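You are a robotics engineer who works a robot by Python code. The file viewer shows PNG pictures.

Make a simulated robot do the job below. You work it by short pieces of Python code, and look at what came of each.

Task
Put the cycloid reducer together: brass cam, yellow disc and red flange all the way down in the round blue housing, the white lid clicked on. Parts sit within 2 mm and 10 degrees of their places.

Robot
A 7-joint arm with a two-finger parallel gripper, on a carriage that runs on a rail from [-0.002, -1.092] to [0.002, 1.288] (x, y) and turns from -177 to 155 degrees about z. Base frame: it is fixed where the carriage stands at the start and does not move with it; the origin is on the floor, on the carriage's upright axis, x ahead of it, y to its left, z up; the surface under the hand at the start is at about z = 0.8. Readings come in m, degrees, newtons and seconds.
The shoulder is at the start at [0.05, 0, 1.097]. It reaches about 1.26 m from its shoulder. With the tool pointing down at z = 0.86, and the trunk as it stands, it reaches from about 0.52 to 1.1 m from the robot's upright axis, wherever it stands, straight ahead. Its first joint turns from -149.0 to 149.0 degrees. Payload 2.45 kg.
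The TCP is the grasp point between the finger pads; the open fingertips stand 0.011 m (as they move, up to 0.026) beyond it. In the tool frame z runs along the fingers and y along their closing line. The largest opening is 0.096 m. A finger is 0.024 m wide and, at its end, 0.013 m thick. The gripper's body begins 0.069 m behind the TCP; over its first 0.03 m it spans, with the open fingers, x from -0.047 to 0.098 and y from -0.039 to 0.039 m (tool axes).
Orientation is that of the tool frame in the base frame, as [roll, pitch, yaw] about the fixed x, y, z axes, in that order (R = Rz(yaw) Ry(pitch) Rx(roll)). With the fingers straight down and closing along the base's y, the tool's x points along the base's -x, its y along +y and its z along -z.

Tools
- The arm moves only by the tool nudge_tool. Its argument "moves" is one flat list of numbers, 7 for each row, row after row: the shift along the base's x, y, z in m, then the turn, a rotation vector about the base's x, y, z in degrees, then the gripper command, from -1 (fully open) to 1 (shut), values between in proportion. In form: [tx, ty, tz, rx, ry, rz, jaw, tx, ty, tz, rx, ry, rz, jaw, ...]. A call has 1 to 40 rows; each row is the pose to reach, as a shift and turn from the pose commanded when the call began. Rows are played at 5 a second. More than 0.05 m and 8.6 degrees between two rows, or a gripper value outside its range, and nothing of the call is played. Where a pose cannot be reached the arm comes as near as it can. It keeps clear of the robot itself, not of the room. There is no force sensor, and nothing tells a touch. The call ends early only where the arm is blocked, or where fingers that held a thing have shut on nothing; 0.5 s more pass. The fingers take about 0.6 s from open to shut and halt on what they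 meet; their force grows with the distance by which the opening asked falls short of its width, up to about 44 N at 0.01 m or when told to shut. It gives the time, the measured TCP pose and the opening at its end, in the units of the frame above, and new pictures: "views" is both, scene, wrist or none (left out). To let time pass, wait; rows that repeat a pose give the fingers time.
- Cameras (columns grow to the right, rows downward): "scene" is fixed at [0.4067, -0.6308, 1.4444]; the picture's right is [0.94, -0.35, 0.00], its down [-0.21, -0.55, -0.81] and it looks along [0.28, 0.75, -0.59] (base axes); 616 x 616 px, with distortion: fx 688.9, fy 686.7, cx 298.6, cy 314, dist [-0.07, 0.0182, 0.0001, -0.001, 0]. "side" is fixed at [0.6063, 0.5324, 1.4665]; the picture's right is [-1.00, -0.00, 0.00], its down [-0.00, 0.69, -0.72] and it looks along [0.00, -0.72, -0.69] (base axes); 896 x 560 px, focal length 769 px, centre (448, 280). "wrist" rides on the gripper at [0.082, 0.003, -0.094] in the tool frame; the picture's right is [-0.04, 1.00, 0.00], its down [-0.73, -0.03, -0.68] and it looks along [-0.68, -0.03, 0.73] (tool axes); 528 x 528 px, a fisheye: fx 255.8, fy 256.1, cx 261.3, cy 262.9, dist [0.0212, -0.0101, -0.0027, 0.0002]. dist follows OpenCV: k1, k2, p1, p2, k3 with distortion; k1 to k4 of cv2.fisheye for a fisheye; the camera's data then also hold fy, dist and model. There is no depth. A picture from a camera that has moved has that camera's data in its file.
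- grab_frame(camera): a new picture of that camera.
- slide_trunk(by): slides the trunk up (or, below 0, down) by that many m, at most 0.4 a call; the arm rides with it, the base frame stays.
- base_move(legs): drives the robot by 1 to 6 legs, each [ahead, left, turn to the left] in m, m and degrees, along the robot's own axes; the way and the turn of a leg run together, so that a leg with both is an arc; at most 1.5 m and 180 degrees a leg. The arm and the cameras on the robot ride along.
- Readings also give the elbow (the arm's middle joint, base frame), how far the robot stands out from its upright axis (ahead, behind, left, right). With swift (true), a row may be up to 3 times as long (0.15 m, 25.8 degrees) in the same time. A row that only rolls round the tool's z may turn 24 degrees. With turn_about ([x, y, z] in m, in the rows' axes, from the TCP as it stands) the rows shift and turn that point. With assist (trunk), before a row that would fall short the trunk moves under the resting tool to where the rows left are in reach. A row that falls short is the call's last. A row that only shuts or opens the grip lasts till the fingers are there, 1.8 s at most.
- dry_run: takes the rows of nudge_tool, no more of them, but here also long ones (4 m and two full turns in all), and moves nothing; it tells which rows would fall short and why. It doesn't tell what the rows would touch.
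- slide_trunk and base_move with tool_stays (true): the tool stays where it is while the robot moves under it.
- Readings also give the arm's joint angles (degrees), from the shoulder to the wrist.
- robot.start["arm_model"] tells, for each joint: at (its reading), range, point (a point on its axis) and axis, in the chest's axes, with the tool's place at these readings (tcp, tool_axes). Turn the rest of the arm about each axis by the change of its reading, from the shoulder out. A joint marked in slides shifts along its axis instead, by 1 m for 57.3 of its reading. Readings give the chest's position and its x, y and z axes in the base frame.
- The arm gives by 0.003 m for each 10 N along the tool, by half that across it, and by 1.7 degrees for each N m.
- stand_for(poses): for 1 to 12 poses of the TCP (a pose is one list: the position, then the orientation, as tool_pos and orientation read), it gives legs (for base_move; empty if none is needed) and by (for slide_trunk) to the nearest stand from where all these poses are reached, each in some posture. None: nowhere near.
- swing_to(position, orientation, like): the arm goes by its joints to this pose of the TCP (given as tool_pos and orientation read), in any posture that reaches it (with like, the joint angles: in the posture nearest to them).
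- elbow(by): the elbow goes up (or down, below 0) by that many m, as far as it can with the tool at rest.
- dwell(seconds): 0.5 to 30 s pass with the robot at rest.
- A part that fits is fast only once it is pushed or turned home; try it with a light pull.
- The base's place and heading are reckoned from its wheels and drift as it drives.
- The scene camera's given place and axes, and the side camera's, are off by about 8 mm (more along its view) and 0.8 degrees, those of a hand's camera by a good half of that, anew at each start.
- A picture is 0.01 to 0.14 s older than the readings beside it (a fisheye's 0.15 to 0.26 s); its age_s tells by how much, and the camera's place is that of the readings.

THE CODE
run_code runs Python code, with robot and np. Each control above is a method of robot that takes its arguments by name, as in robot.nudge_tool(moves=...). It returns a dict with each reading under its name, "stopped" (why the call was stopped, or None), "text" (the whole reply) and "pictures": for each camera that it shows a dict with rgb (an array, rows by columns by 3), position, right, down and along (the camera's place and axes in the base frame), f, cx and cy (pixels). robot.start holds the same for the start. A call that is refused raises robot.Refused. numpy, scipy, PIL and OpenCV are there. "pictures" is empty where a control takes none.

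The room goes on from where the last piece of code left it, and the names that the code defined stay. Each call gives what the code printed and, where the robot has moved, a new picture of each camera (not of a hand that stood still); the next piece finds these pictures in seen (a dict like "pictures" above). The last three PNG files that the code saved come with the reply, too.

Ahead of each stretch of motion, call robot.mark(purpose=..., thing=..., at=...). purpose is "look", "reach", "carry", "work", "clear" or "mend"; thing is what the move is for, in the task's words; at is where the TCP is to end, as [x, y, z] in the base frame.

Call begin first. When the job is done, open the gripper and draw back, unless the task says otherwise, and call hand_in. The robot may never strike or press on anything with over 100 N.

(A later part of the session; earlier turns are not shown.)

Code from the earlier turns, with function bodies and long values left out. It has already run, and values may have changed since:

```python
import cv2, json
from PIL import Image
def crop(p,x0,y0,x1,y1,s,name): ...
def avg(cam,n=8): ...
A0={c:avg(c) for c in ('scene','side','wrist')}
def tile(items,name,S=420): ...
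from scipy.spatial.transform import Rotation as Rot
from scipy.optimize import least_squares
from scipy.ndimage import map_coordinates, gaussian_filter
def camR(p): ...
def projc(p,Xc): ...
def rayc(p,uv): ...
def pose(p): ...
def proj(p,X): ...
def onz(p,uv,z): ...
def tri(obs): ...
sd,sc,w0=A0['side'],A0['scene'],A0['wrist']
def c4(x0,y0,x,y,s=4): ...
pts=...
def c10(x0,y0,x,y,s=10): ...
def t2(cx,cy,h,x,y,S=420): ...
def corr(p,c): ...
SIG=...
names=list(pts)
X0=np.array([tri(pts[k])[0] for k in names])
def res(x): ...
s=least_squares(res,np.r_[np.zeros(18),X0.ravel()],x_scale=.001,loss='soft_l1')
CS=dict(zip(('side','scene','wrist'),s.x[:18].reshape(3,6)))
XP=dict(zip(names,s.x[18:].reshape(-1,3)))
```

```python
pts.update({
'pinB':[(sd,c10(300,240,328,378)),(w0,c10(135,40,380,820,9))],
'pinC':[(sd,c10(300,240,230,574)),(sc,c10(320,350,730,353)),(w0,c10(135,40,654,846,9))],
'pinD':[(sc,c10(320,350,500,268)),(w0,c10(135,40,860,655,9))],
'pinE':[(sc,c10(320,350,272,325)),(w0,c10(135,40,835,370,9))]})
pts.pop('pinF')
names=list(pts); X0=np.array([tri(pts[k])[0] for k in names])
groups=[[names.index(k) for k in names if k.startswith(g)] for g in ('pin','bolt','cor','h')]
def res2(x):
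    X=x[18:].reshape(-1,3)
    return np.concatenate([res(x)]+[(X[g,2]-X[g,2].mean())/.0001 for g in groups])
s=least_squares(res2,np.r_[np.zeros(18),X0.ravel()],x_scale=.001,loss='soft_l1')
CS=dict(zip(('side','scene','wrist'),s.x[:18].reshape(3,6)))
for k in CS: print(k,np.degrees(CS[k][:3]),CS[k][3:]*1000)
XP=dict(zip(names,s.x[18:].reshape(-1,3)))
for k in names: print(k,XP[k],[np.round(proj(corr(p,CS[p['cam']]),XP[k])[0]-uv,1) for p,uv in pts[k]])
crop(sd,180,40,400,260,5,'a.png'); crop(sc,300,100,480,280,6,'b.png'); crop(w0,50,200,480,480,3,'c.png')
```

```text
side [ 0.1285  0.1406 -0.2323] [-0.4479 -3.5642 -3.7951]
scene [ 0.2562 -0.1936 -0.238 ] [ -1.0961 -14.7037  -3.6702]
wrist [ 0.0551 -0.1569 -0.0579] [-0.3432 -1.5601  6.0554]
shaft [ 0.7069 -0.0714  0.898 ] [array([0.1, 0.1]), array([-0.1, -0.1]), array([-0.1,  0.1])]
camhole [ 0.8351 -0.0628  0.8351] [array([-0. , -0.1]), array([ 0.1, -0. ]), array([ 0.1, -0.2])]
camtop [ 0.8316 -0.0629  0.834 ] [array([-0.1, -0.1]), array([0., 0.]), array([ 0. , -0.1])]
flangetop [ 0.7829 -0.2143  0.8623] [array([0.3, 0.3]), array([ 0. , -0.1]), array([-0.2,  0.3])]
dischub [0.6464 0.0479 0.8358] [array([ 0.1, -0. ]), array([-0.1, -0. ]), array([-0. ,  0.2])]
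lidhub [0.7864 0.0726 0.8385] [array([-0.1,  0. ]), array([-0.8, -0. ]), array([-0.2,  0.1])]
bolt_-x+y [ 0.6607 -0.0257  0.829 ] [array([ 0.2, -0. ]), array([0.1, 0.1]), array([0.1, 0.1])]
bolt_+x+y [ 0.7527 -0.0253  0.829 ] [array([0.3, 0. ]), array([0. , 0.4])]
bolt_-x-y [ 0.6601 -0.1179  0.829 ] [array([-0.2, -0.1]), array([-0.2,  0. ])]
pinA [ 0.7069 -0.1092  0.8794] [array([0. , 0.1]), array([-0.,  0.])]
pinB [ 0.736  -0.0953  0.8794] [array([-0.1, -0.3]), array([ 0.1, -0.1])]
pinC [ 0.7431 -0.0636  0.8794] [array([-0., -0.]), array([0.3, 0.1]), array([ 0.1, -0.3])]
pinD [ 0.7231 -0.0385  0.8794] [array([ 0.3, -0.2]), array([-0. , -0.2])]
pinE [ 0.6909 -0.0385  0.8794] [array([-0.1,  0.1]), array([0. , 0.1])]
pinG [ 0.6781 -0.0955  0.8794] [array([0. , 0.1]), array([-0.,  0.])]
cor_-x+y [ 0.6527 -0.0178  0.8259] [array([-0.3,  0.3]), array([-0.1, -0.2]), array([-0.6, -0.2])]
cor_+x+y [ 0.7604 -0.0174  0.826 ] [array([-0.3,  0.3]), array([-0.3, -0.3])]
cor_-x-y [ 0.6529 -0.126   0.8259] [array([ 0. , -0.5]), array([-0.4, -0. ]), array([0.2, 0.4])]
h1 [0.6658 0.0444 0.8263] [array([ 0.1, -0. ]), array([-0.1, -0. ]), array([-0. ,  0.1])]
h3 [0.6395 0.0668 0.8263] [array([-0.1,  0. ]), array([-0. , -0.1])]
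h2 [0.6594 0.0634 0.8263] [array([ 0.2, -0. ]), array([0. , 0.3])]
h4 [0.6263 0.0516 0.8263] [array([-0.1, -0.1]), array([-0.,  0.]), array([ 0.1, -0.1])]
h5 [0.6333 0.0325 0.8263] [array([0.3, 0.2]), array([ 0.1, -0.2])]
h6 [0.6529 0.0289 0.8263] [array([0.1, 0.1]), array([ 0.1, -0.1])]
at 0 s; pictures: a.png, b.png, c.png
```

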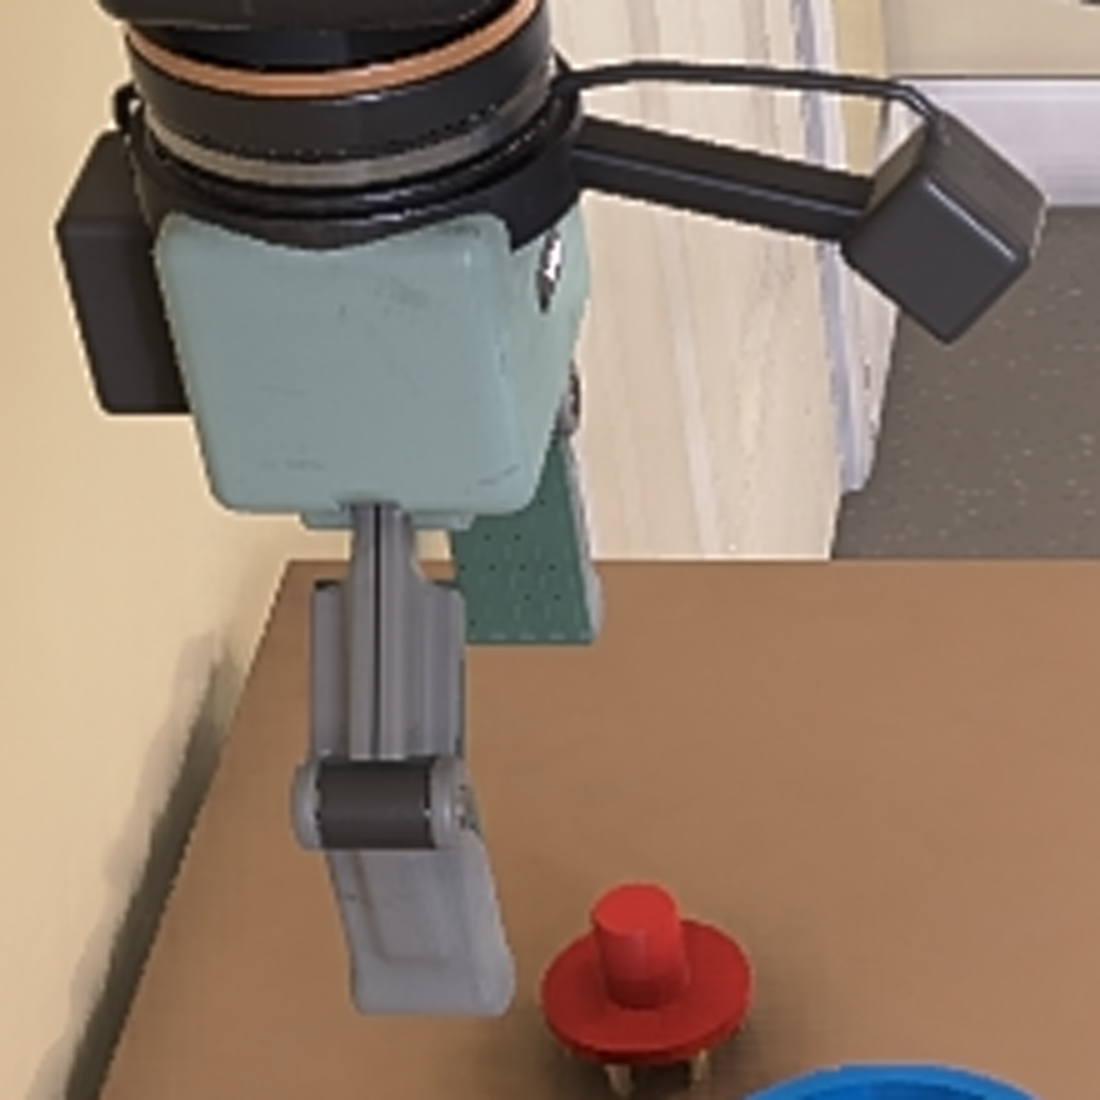

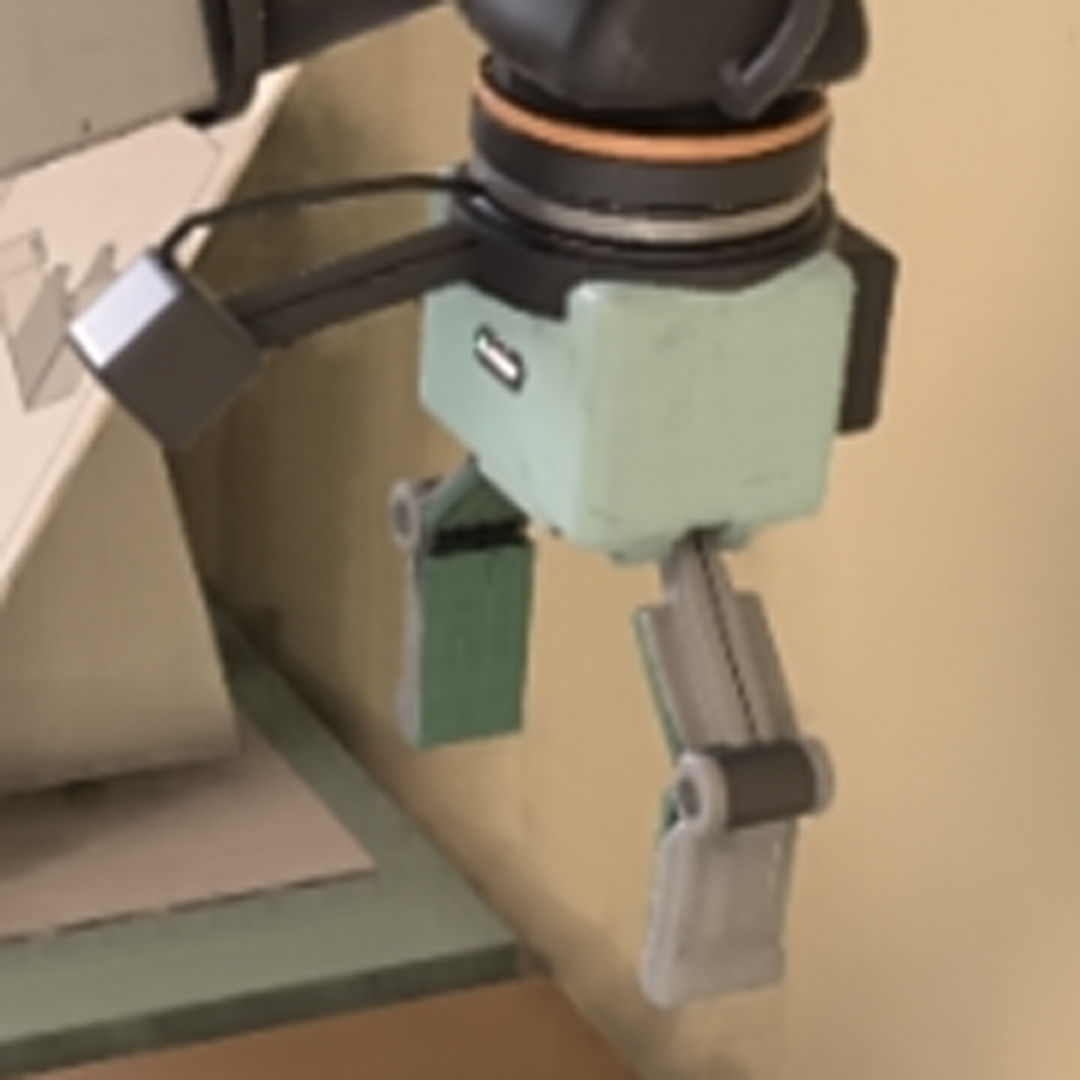

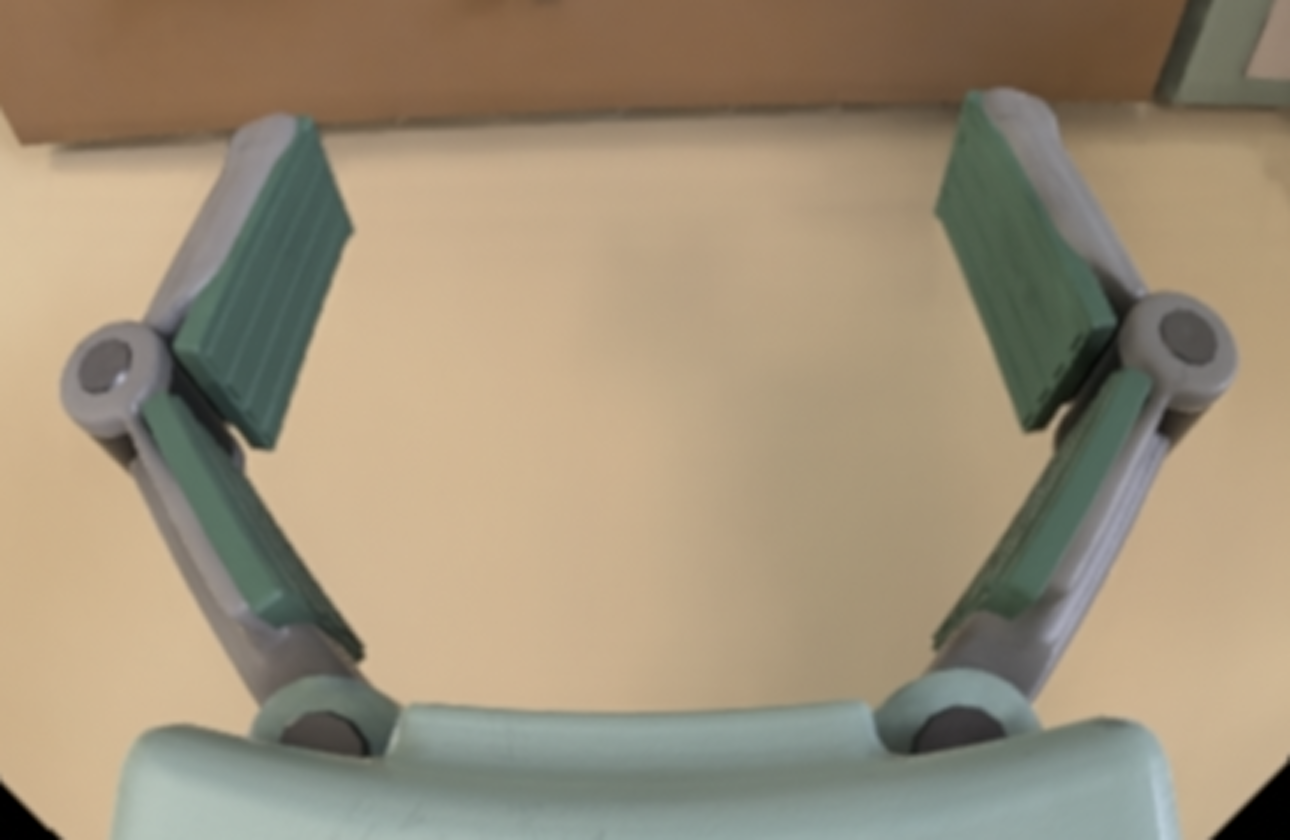

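```python
def Rtool(o): return Rot.from_euler('xyz',o,degrees=True).as_matrix()
T0=np.array(robot.start['tool_pos']); R0=Rtool(robot.start['orientation'])
cw=lambda x,y:c10(50,200,x,y,3); cs_=lambda x,y:c10(180,40,x,y,5); cc=lambda x,y:c10(300,100,x,y,6)
gobs=[('tip',1,-1,w0,cw(311,117)),('tip',-1,-1,w0,cw(353,230)),('root',1,-1,w0,cw(195,355)),('root',-1,-1,w0,cw(272,449)),
('tip',1,1,w0,cw(968,93)),('tip',-1,1,w0,cw(935,211)),('root',1,1,w0,cw(1095,328)),('root',-1,1,w0,cw(1027,432)),
('kn',1,-1,w0,cw(105,365)),('kn',1,1,w0,cw(1188,336)),
('tip',1,-1,sd,cs_(594,643)),('kn',1,1,sd,cs_(463,803)),('kn',1,-1,sd,cs_(572,398)),
('tip',1,1,sc,cc(421,747)),('tip',-1,1,sc,cc(522,730)),('root',1,1,sc,cc(424,558)),('root',-1,1,sc,cc(534,543)),('kn',1,1,sc,cc(403,517)),('kn',1,-1,sc,cc(688,797))]
G0=np.array([.011,.0479,.011,-.028,.014,.058,-.035])
def gpt(g,k,sx,sy):
    return {'tip':np.array([sx*g[0],sy*g[1],g[2]]),'root':np.array([sx*g[0],sy*g[1],g[3]]),'kn':np.array([g[4],sy*g[5],g[6]])}[k]
def gres(cs,g):
    V={id(v):corr(v,cs[v['cam']]) for v in (sd,sc,w0)}
    r=[(proj(V[id(p)],T0+R0@gpt(g,k,sx,sy))[0]-uv)/.6 for k,sx,sy,p,uv in gobs]
    return np.concatenate(r+[[(g[1]-.0479)/.0005,(g[2]-.011)/.0007]])
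def res3(x):
    cs=dict(zip(('side','scene','wrist'),x[:18].reshape(3,6)))
    return np.r_[res2(x[:-7]),gres(cs,x[-7:])]
s=least_squares(res3,np.r_[s.x[:18+X0.size],G0],x_scale=.001,loss='soft_l1')
CS=dict(zip(('side','scene','wrist'),s.x[:18].reshape(3,6))); G=s.x[-7:]
for k in CS: print(k,np.degrees(CS[k][:3]),CS[k][3:]*1000)
print(G, np.round(gres(CS,G)*.6,1))
XP=dict(zip(names,s.x[18:-7].reshape(-1,3)))
for k in names: print(k,XP[k],[np.round(proj(corr(p,CS[p['cam']]),XP[k])[0]-uv,1) for p,uv in pts[k]])
print(R0.T@(w0['position']-T0), R0.T@camR(w0))
```

```text
side [-0.1913  0.2861 -0.4053] [-4.8729  2.5255  1.7097]
scene [ 0.0252 -0.1708 -0.0777] [ 0.688  -7.4665  1.934 ]
wrist [ 0.7029 -0.0349  0.1234] [-0.9135 -7.0221 20.7816]
[ 0.0113  0.0484  0.0108 -0.0319  0.0124  0.0598 -0.0353] [-1.2 -0.2 -1.2 -1.2  0.8 -0.8  0.9  2.2  1.1  0.1  1.4 -1.1 -1.3 -0.  -1.5  1.6  0.1  0.2 -0.1 -0.1 -0.5 -0.1 -0.1  0.2  0.5 -0.5 -0.5  0.  -0.7 -0.2  1.1
 -0.1 -0.1 -0.5 -0.2  0.3  0.  -0.1  0.6 -0.1]
shaft [ 0.7098 -0.0711  0.883 ] [array([-0. ,  0.1]), array([ 0.2, -0.1]), array([-0. , -0.2])]
camhole [ 0.8383 -0.0625  0.8187] [array([ 0.2, -0. ]), array([-0. ,  0.1]), array([0.1, 0.4])]
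camtop [ 0.8348 -0.0626  0.8177] [array([ 0.1, -0. ]), array([-0.2,  0.1]), array([0.1, 0.4])]
flangetop [ 0.7861 -0.2142  0.8462] [array([0.1, 0.4]), array([-0.1, -0. ]), array([-0.3,  0.8])]
dischub [0.6487 0.0486 0.8206] [array([0.1, 0. ]), array([-0., -0.]), array([-0. ,  0.1])]
lidhub [0.7896 0.0732 0.8225] [array([-0.,  0.]), array([-0.7,  0. ]), array([-0.2,  0.4])]
bolt_-x+y [ 0.663  -0.0252  0.8135] [array([0.2, 0. ]), array([0.2, 0.1]), array([0.1, 0.1])]
bolt_+x+y [ 0.7554 -0.0247  0.8135] [array([ 0.4, -0.1]), array([0.1, 0.5])]
bolt_-x-y [ 0.6624 -0.1175  0.8135] [array([-0.2, -0.1]), array([-0.2,  0. ])]
pinA [ 0.7098 -0.109   0.8642] [array([-0.1,  0. ]), array([-0.1, -0.1])]
pinB [ 0.7389 -0.0949  0.8642] [array([-0.1, -0.3]), array([ 0.1, -0.1])]
pinC [ 0.746  -0.0633  0.8642] [array([-0. , -0.1]), array([0.4, 0. ]), array([ 0.2, -0.3])]
pinD [ 0.726  -0.0382  0.8642] [array([ 0.5, -0.1]), array([ 0. , -0.3])]
pinE [ 0.6938 -0.0382  0.8642] [array([0.2, 0.1]), array([ 0.1, -0.1])]
pinG [ 0.6809 -0.0954  0.8642] [array([-0.1,  0.1]), array([-0.1, -0.1])]
cor_-x+y [ 0.6549 -0.0172  0.8104] [array([-0.3,  0.4]), array([-0.1, -0.1]), array([-0.6, -0.2])]
cor_+x+y [ 0.7631 -0.0168  0.8104] [array([-0.1,  0.1]), array([-0.1, -0.1])]
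cor_-x-y [ 0.6551 -0.1258  0.8104] [array([ 0. , -0.6]), array([-0.3, -0. ]), array([0.2, 0.3])]
h1 [0.6682 0.0451 0.811 ] [array([ 0. , -0.1]), array([-0. , -0.1]), array([-0. ,  0.1])]
h3 [0.6417 0.0677 0.811 ] [array([-0.1,  0.1]), array([-0.1, -0.2])]
h2 [0.6617 0.0642 0.811 ] [array([0.2, 0. ]), array([-0. ,  0.2])]
h4 [0.6284 0.0523 0.811 ] [array([-0.1, -0. ]), array([-0.,  0.]), array([ 0. , -0.1])]
h5 [0.6355 0.0332 0.811 ] [array([0.3, 0.1]), array([ 0.1, -0.2])]
h6 [0.6552 0.0295 0.811 ] [array([0.2, 0.1]), array([ 0.1, -0.1])]
[ 0.0811  0.0034 -0.0952] [[-0.0398 -0.734  -0.6779]
 [ 0.9992 -0.03   -0.0262]
 [-0.0011 -0.6784  0.7347]]
at 0 s; pictures: none, as the robot has not moved
```

```python
def V(p): return corr(p,CS[p['cam']])
def circ(c,r,a): a=np.radians(np.asarray(a,float)); return np.c_[c[0]+r*np.cos(a),c[1]+r*np.sin(a),np.full(len(a),c[2])]
def img(p): return p['f32'] if 'f32' in p else p['rgb'].astype(np.float32)
def samp(im,uv):
    return np.stack([map_coordinates(im[...,k],[uv[...,1],uv[...,0]],order=3,mode='nearest') for k in range(3)],-1)
def edges(p,X,X2,w=2.,thr=4):
    """X: curve points, X2: points a little further on. returns edge pixels, normals, mask"""
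    u=proj(p,X); t=proj(p,X2)-u; t/=np.linalg.norm(t,axis=1,keepdims=True); n=np.c_[t[:,1],-t[:,0]]
    d=np.arange(-w-.5,w+.51,.1); pr=samp(img(p),u[:,None]+d[None,:,None]*n[:,None])
    g=np.linalg.norm(pr[:,10:]-pr[:,:-10],axis=2); dd=d[5:-5]; i=g.argmax(1)
    ok=(i>0)&(i<len(dd)-1)&(g.max(1)>thr)
    return u+dd[i][:,None]*n,n,ok
def azim(p,c): R,C=pose(p); return np.degrees(np.arctan2(C[1]-c[1],C[0]-c[0]))
def fitcirc(views,c,r,fix=(),ws=(3,2,1.5),verbose=True,name=''):
    x=np.r_[c,r].astype(float); free=[i for i in range(4) if i not in fix]
    for w in ws:
        E=[]
        for p,rng in views:
            a=np.concatenate([np.arange(a0,a1,4.) for a0,a1 in (rng if isinstance(rng,list) else [rng])])+azim(p,x)
            e,n,ok=edges(p,circ(x,x[3],a),circ(x,x[3],a+.5),w); E.append((p,a[ok],e[ok],n[ok]))
        def f(y):
            z=x.copy(); z[free]=y
            return np.concatenate([((proj(p,circ(z,z[3],a))-e)*n).sum(1) for p,a,e,n in E])
        s=least_squares(f,x[free],x_scale=.001,loss='cauchy',f_scale=.3); x[free]=s.x
    if verbose: print(name,np.round(x*1000,2),'n',len(s.fun),'med',np.round(np.median(abs(s.fun)),2))
    return x
def draw(p,curves,cx,cy,h,S=600):
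    s=S/(2*h); M=np.array([[s,0,-(cx-h)*s],[0,s,-(cy-h)*s]])
    o=cv2.warpAffine(p['rgb'],M,(S,S),flags=cv2.INTER_CUBIC)
    for X in curves:
        for u in proj(p,X):
            q=(u-[cx-h,cy-h])*s
            if np.all(np.abs(q)<5000): cv2.circle(o,(int(round(q[0]*16)),int(round(q[1]*16))),16,(0,255,0),-1,cv2.LINE_AA,4)
    return o
def drawat(p,curves,X,rad,S=600):
    u=proj(p,X)[0]; h=rad*p['f']/np.linalg.norm(pose(p)[1]-X); return draw(p,curves,u[0],u[1],h,S)
def save(ims,name,n=3):
    ims=list(ims)
    while len(ims)%n and len(ims)>n: ims.append(np.zeros_like(ims[0]))
    Image.fromarray(np.vstack([np.hstack(ims[i:i+n]) for i in range(0,len(ims),n)])).save(name)
AA=np.arange(0,360,5.)
vs=[V(sd),V(sc),V(w0)]; full=[(v,(0,360)) for v in vs]
C={}
C['rimo']=fitcirc(full,[.7098,-.0714,.884],.0505,name='rimo')
C['rimi']=fitcirc(full,[.7098,-.0714,.884],.044,name='rimi')
C['hbot']=fitcirc([(v,(-70,70)) for v in vs[:2]],[*C['rimo'][:2],.850],C['rimo'][3],fix=(0,1,3),name='hbot')
C['floor']=fitcirc([(v,(130,230)) for v in vs],[*C['rimi'][:2],.854],C['rimi'][3],fix=(0,1,3),name='floor')
C['cam']=fitcirc(full,[.8348,-.0626,.818],.0115,name='cam',ws=(1.5,1.2))
C['camb']=fitcirc([(v,(-70,70)) for v in vs[:2]],[*C['cam'][:2],.802],.0113,fix=(0,1,3),name='camb')
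C['lid']=fitcirc([(vs[0],(0,360)),(vs[1],(60,300)),(vs[2],(0,360))],[.7896,.0732,.811],.0505,name='lid')
C['lidh']=fitcirc(full,[.7896,.0732,.8225],.0185,name='lidh',ws=(2,1.5))
C['lidi']=fitcirc(full,[.7896,.0732,.8225],.0115,name='lidi',ws=(1.5,1))
C['dh']=fitcirc(full,[.6487,.0486,.8206],.0145,name='dh',ws=(1.2,1))
C['di']=fitcirc(full,[.6487,.0486,.8206],.0115,name='di',ws=(1.2,1))
C['ft']=fitcirc(full,[.7861,-.2142,.846],.0105,name='ft',ws=(1.5,1))
C['fp']=fitcirc([(v,[(70,140),(220,290)]) for v in vs],[.7861,-.2142,.821],.026,name='fp',ws=(3,1.5))
cur=lambda ks:[circ(C[k],C[k][3],AA) for k in ks]
save([drawat(v,cur(['rimo','rimi','hbot','floor']),np.array([.71,-.071,.87]),.07,460) for v in vs]+[drawat(v,cur(['lid','lidh','lidi']),np.array([.79,.073,.81]),.06,460) for v in vs],'a.png')
save([drawat(v,cur(['cam','camb']),C['cam'][:3],.025,460) for v in vs]+[drawat(v,cur(['ft','fp']),C['fp'][:3],.04,460) for v in vs]+[drawat(v,cur(['dh','di']),C['di'][:3],.045,460) for v in vs],'b.png')
```

```text
rimo [710.05 -71.62 879.09  49.07] n 260 med 0.11
rimi [713.08 -72.66 880.38  45.49] n 203 med 0.34
hbot [710.05 -71.62 847.72  49.07] n 68 med 0.15
floor [713.08 -72.66 850.32  45.49] n 47 med 0.74
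cam [834.89 -62.74 817.47  10.85] n 249 med 0.2
camb [834.89 -62.74 802.44  11.3 ] n 70 med 0.1
lid [789.54  73.56 810.23  49.96] n 240 med 0.2
lidh [789.64  73.24 822.11  17.74] n 256 med 0.12
lidi [789.83  73.21 822.22  11.31] n 261 med 0.11
dh [648.59  48.68 820.57  14.13] n 229 med 0.2
di [648.61  48.62 820.77  10.92] n 270 med 0.1
ft [ 786.38 -214.65  846.21   10.01] n 227 med 0.11
fp [ 786.35 -214.6   821.36   26.58] n 108 med 0.17
at 0 s; pictures: a.png, b.png
```

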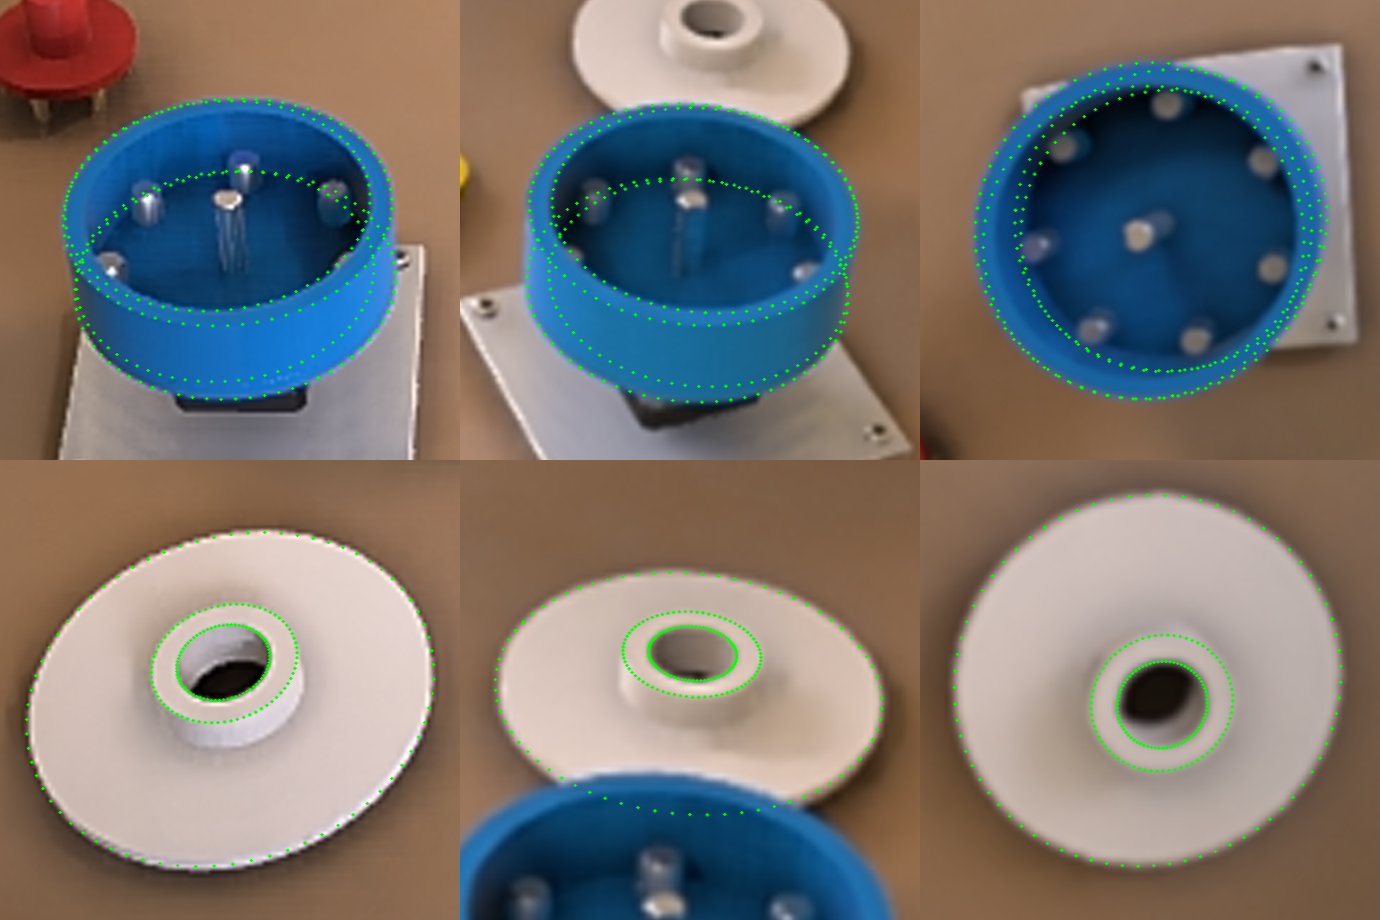

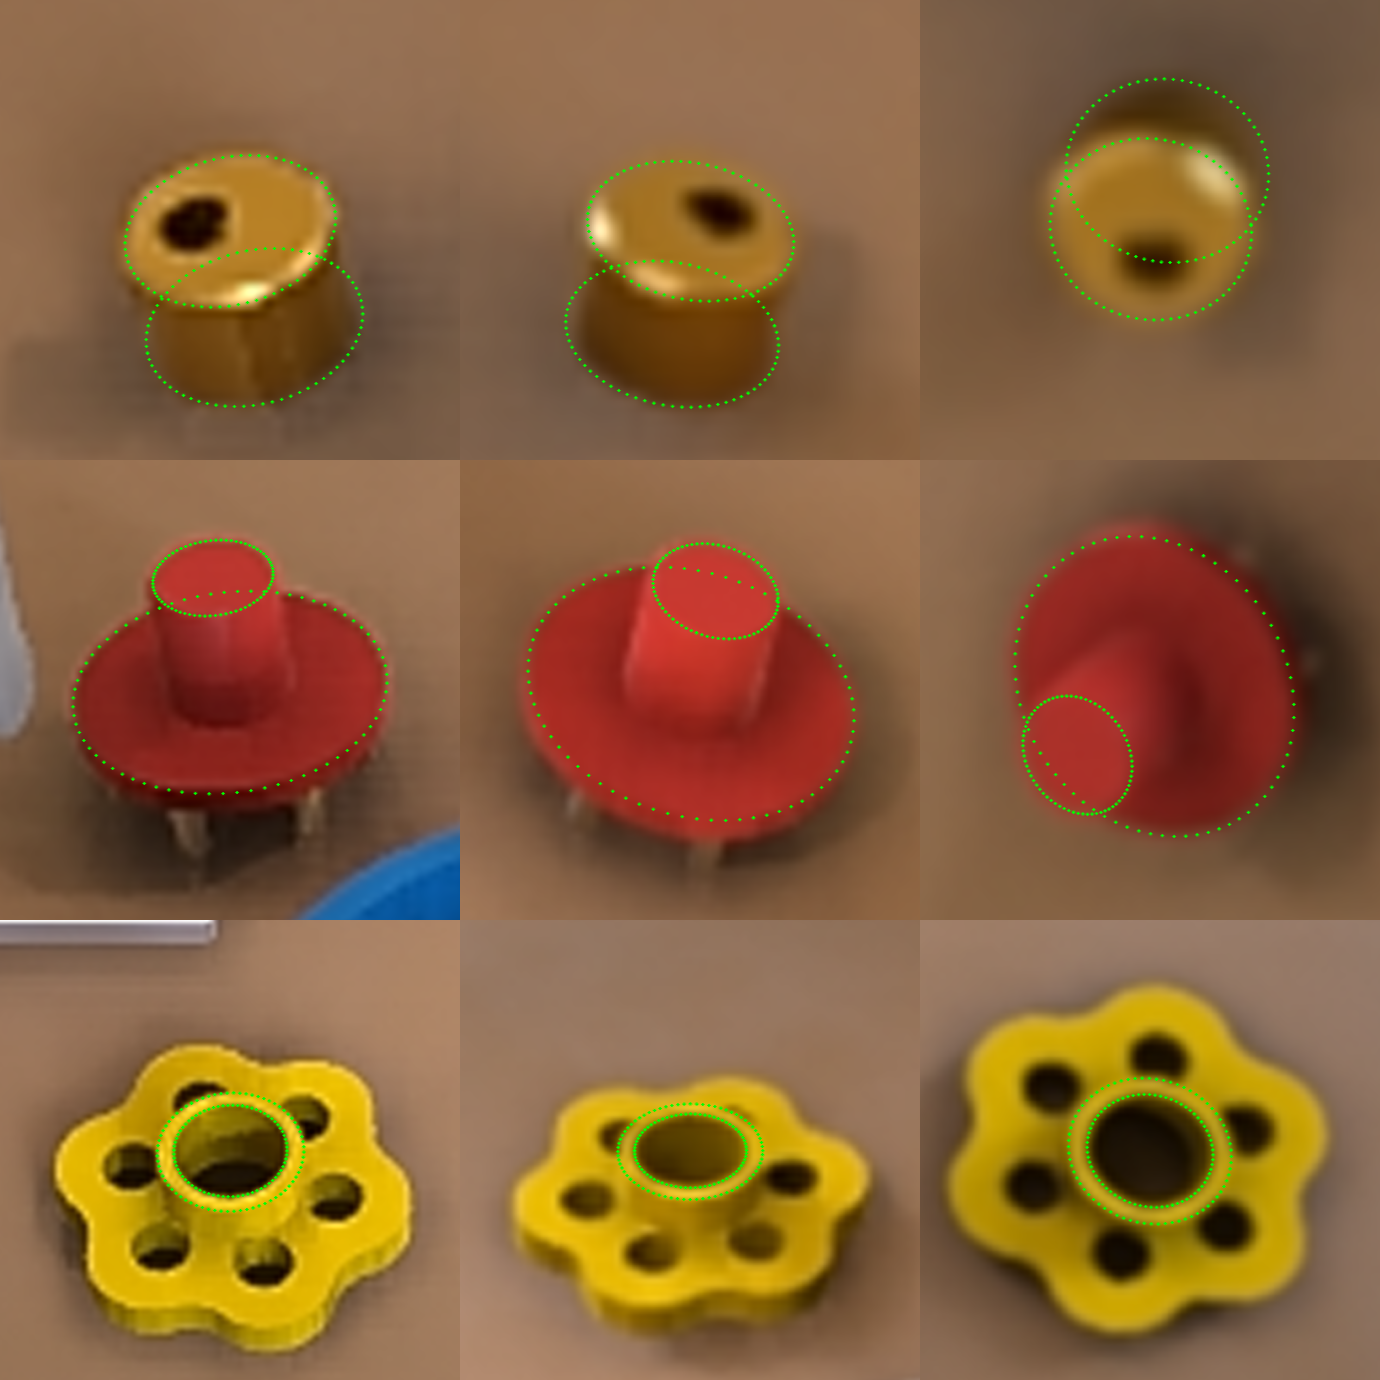

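```python
CMD={'p':np.array([0.7610,-0.0092,1.0508]),'yaw':0.,'jaw':-1.}
LOG=[]
def jaw_for(w): return float(np.clip(1-w/0.048,-1,1))
def play(P,Y,J,views='none'):
    rows=[]
    for p,y,j in zip(P,Y,J): rows+= [*(np.array(p)-CMD['p']),0,0,y-CMD['yaw'],j]
    r=robot.nudge_tool(moves=[float(v) for v in rows],views=views)
    CMD.update(p=np.array(P[-1],float),yaw=float(Y[-1]),jaw=float(J[-1]))
    LOG.append((dict(CMD),r))
    print('cmd',CMD,'\n got',r['tool_pos'],r['orientation'],'w',r['grip_width'],'stopped',r['stopped'],'t',r['t'],'err mm',np.round((np.array(r['tool_pos'])-CMD['p'])*1000,1))
    return r
def path(wps,yaw=None,jaw=None,v=.03,wv=7.5,yawspan=(0,1),jawspan=(0,1),nmin=2,rnd=.02):
    W=np.array([CMD['p']]+[np.array(w,float) for w in wps]); dense=[W[0]]
    for i in range(1,len(W)-1):
        a,b,c=W[i-1:i+2]; la,lc=np.linalg.norm(a-b),np.linalg.norm(c-b); d=min(rnd,la/2,lc/2)
        p0=b+(a-b)*d/la;p2=b+(c-b)*d/lc
        dense+=[(1-t)**2*p0+2*t*(1-t)*b+t*t*p2 for t in np.linspace(0,1,9)]
    dense=np.array(dense+[W[-1]]); s=np.r_[0,np.cumsum(np.linalg.norm(np.diff(dense,axis=0),axis=1))]; L=s[-1]
    yaw=CMD['yaw'] if yaw is None else yaw; jaw=CMD['jaw'] if jaw is None else jaw
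    n=int(max(nmin,np.ceil(1.34*L/v),np.ceil(1.34*abs(yaw-CMD['yaw'])/wv/(yawspan[1]-yawspan[0]))))
    t=np.arange(1,n+1)/n; a=.25; k=1/(1-a)
    u=np.where(t<a,k*t*t/(2*a),np.where(t>1-a,1-k*(1-t)**2/(2*a),k*(t-a/2)))
    P=np.stack([np.interp(u*L,s,dense[:,i]) for i in range(3)],1)
    f=lambda sp:np.clip((u-sp[0])/(sp[1]-sp[0]),0,1)
    return P,CMD['yaw']+(yaw-CMD['yaw'])*f(yawspan),CMD['jaw']+(jaw-CMD['jaw'])*f(jawspan)
def go(*a,**k): return play(*path(*a,**k))
SH=[]
def shot(n=6):
    d={c:avg(c,n if c=='wrist' else 2) for c in ('wrist','side','scene')}
    for c in d: d[c]['cam']=c; d[c]['k']=len(SH)
    r=LOG[-1][1]; d['T']=np.array(r['tool_pos']); d['o']=r['orientation']; d['cmd']=dict(CMD); d['w']=r['grip_width']; d['r']=r
    SH.append(d); print('shot',len(SH)-1,'mount',Rtool(d['o']).T@(d['wrist']['position']-d['T'])); return d
for c in A0: A0[c]['k']=0
SH.append(dict(A0,T=T0,o=robot.start['orientation'],cmd=dict(CMD),w=.0958,r=robot.start))
robot.mark(purpose='reach',thing='brass cam',at=[.8349,-.0627,.834])
r=go([[.795,-.060,.918]],jaw=jaw_for(.046)); print(r['text'])
d=shot(); v=V(d['wrist'])
save([drawat(v,cur(['rimo']),C['rimo'][:3],.075,650),drawat(v,[],XP['shaft'],.012,650),drawat(v,cur(['cam']),C['cam'][:3],.02,650),drawat(v,cur(['ft','fp']),C['fp'][:3],.05,650)],'a.png',2)
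```

```text
cmd {'p': array([ 0.795, -0.06 ,  0.918]), 'yaw': 0.0, 'jaw': 0.04166666666666674} 
 got [0.7954, -0.0619, 0.9177] [179.9, -0.2, 180.0] w 0.0457 stopped None t 2.1 err mm [ 0.4 -1.9 -0.3]
t: 2.1
tool_pos: [0.7954, -0.0619, 0.9177]
orientation: [179.9, -0.2, 180.0]
grip_width: 0.0457
joint angles: [4.7, 92.9, 8.8, 7.9, 0.1, -93.1, -4.8]
elbow: [0.697, -0.0567, 1.1283]
joints allow a turn about the tool's z of: [170.0, -160.0]
trunk travel left (down, up): [-0.602, 0.108]
robot x, y, heading: [0.0003, 0.0013, 0.1]
stands out: [0.843, 0.267, 1.498, 1.302]
chest position: [-0.0005, 0.0001, 1.0957]
chest axes: [[1.0, 0.0, 0.0], [0.0, 1.0, 0.0], [0.0, 0.0, 1.0]]
shot 1 mount [ 0.081   0.005  -0.0944]
at 2 s; pictures: scene, wrist, side, a.png
```

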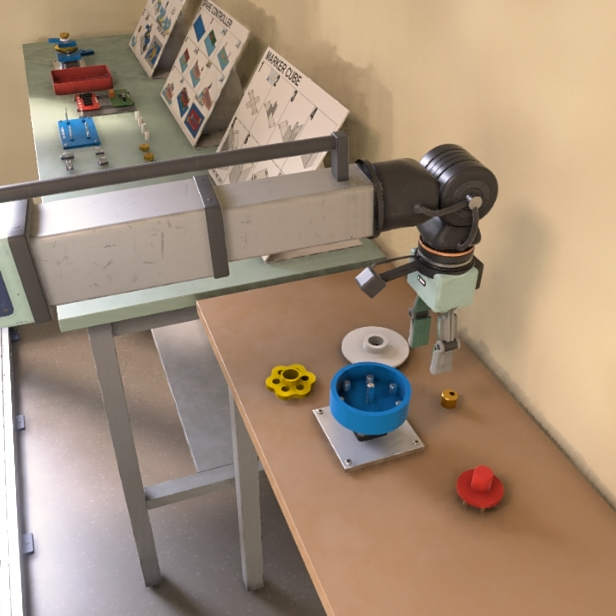

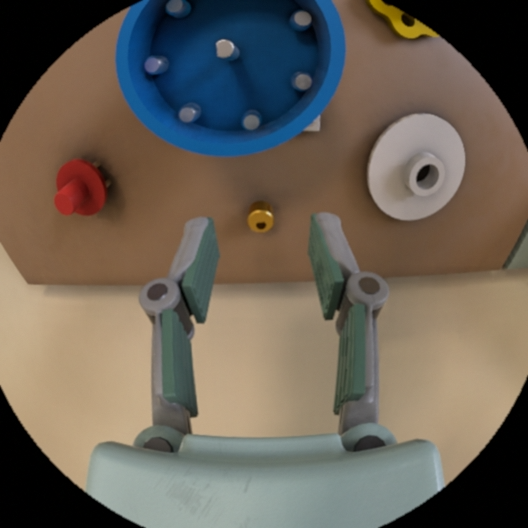

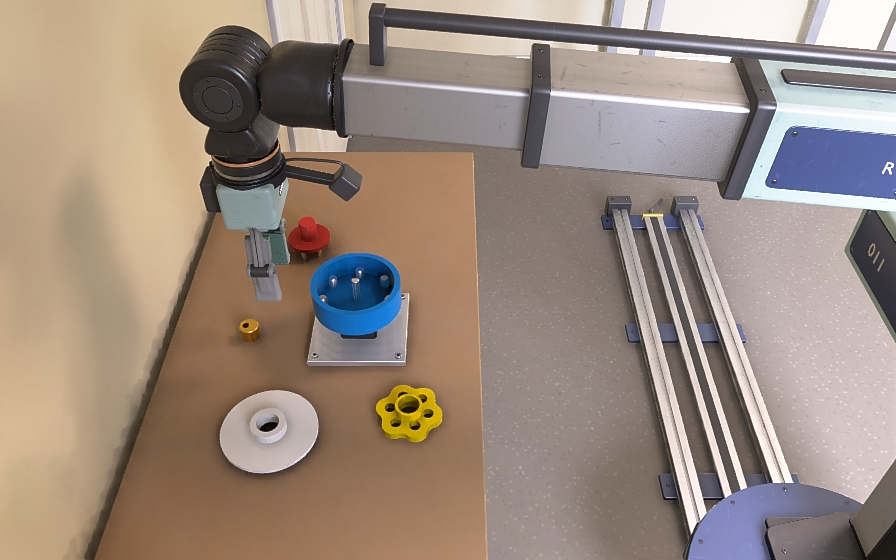

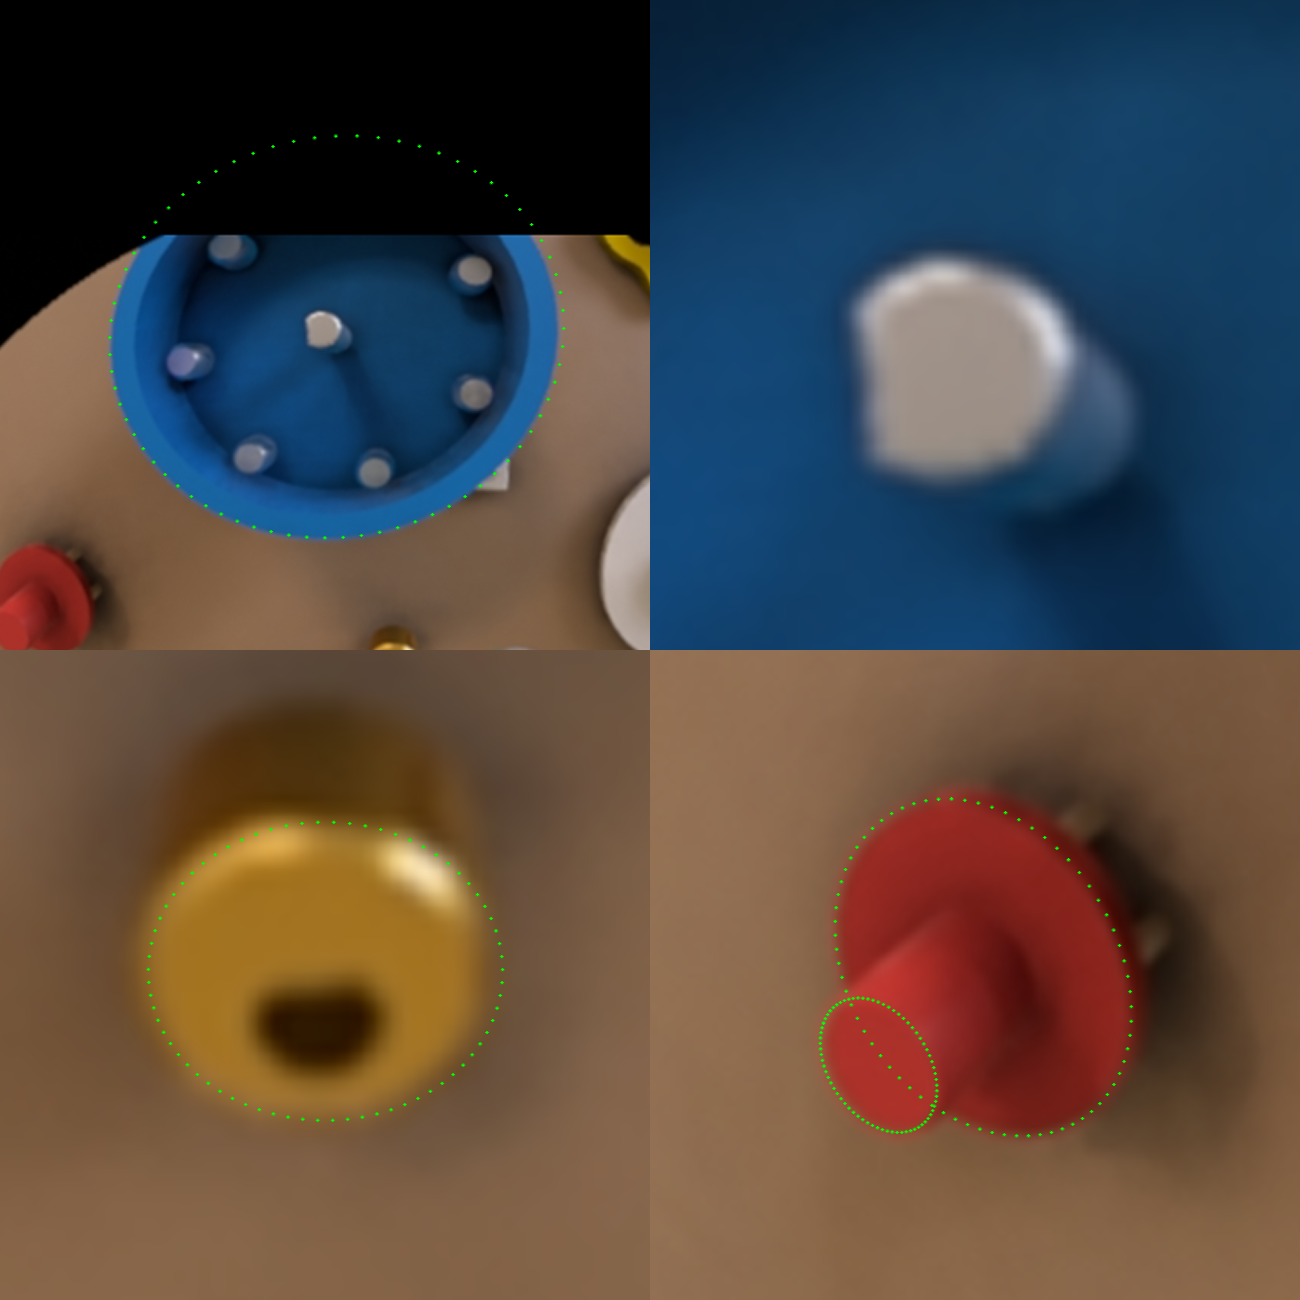

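```python
for d in SH:
    w=d['wrist']; print(w['position'],w['position']-d['cmd']['p'],np.degrees(Rot.from_matrix(camR(w)@camR(w0).T).as_rotvec()))
print(seen['wrist']['position'],[robot.grab_frame(camera='wrist')['pictures']['wrist']['position'] for i in range(3)])
print(robot.grab_frame(camera='wrist').keys())
def ortho(p,c,half,S=600,grid=None):
    # top-down picture: right = +x, up = +y
    g=(np.arange(S)+.5)/S*2*half-half; X,Y=np.meshgrid(c[0]+g,c[1]-g)
    uv=proj(p,np.c_[X.ravel(),Y.ravel(),np.full(S*S,c[2])]).reshape(S,S,2).astype(np.float32)
    return cv2.remap(p['rgb'],uv[...,0],uv[...,1],cv2.INTER_CUBIC)
def odraw(p,c,half,curves=(),S=600):
    o=ortho(p,c,half,S)
    for X in curves:
        for x in X:
            q=np.array([(x[0]-c[0]+half),(c[1]-x[1]+half)])/(2*half)*S-.5
            cv2.circle(o,(int(round(q[0]*16)),int(round(q[1]*16))),16,(0,255,0),-1,cv2.LINE_AA,4)
    return o
def dshape(x,a):
    # x: cx,cy,z,r,flat distance,flat azimuth(deg); a: azimuth from the flat
    a=np.radians(np.asarray(a,float)); rr=np.minimum(x[3],np.where(np.cos(a)>.01,x[4]/np.maximum(np.cos(a),.01),9)); b=a+np.radians(x[5])
    return np.c_[x[0]+rr*np.cos(b),x[1]+rr*np.sin(b),np.full(len(a),x[2])]
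def fitshape(p,fn,x,free,a,ws=(2,1.5,1.2),name=''):
    x=np.array(x,float)
    for w in ws:
        e,n,ok=edges(p,fn(x,a),fn(x,a+.3),w)
        def f(y):
            z=x.copy(); z[free]=y; return ((proj(p,fn(z,a[ok]))-e[ok])*n[ok]).sum(1)
        s=least_squares(f,x[free],x_scale=np.where(np.abs(x[free])>2,10,.001),loss='cauchy',f_scale=.3); x[free]=s.x
    print(name,np.round(x,5).tolist(),'n',ok.sum(),'med',np.round(np.median(abs(s.fun)),2)); return x
def fitflat(p,x,span=30):
    a=np.linspace(-span,span,15); e,n,ok=edges(p,dshape(x,a),dshape(x,a+.3),1.5); Q=onz(p,e[ok],x[2])[:,:2]
    t=np.linalg.svd(Q-Q.mean(0))[2][1]; t*=np.sign(t@(Q.mean(0)-x[:2])); return np.degrees(np.arctan2(t[1],t[0])),t@(Q.mean(0)-x[:2])
v=V(SH[1]['wrist']); aD=np.r_[np.arange(-30,31,5.),np.arange(65,296,8.)]
xs=fitshape(v,dshape,[.7103,-.0719,.8825,.004,.0025,-80],[0,1,3,4,5],aD,name='shaft'); print(fitflat(v,xs))
xc=fitcirc([(v,(0,360))],C['cam'][:3],C['cam'][3],fix=(2,),name='cam')
xh=fitshape(v,dshape,[.8382,-.0632,.8185,.004,.0025,180],[0,1,3,4,5],aD,name='hole'); print(fitflat(v,xh))
save([odraw(v,xs,.008,[dshape(xs,AA)]),odraw(v,xh,.016,[dshape(xh,AA),circ(xc,xc[3],AA)])],'a.png')
```

```text
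[ 0.6801 -0.0055  1.1464] [-0.0809  0.0037  0.0956] [0. 0. 0.]
[ 0.7147 -0.0571  1.0124] [-0.0803  0.0029  0.0944] [0.0034 0.1824 0.0286]
[ 0.7147 -0.0571  1.0124] [array([ 0.7147, -0.0571,  1.0124]), array([ 0.7147, -0.0571,  1.0124]), array([ 0.7147, -0.0571,  1.0124])]
dict_keys(['stopped', 'text', 'taken', 'pictures'])
shaft [0.71121, -0.07212, 0.8825, 0.00392, 0.0028, -89.77643] n 42 med 0.11
(np.float64(-89.77369195005564), np.float64(0.002797020922443115))
cam [834.37 -63.42 817.47  10.59] n 82 med 0.18
hole [0.83765, -0.06328, 0.8185, 0.00376, 0.0023, 183.78409] n 42 med 0.0
(np.float64(-176.21590644026008), np.float64(0.0022981427201554682))
at 2 s; pictures: a.png
```

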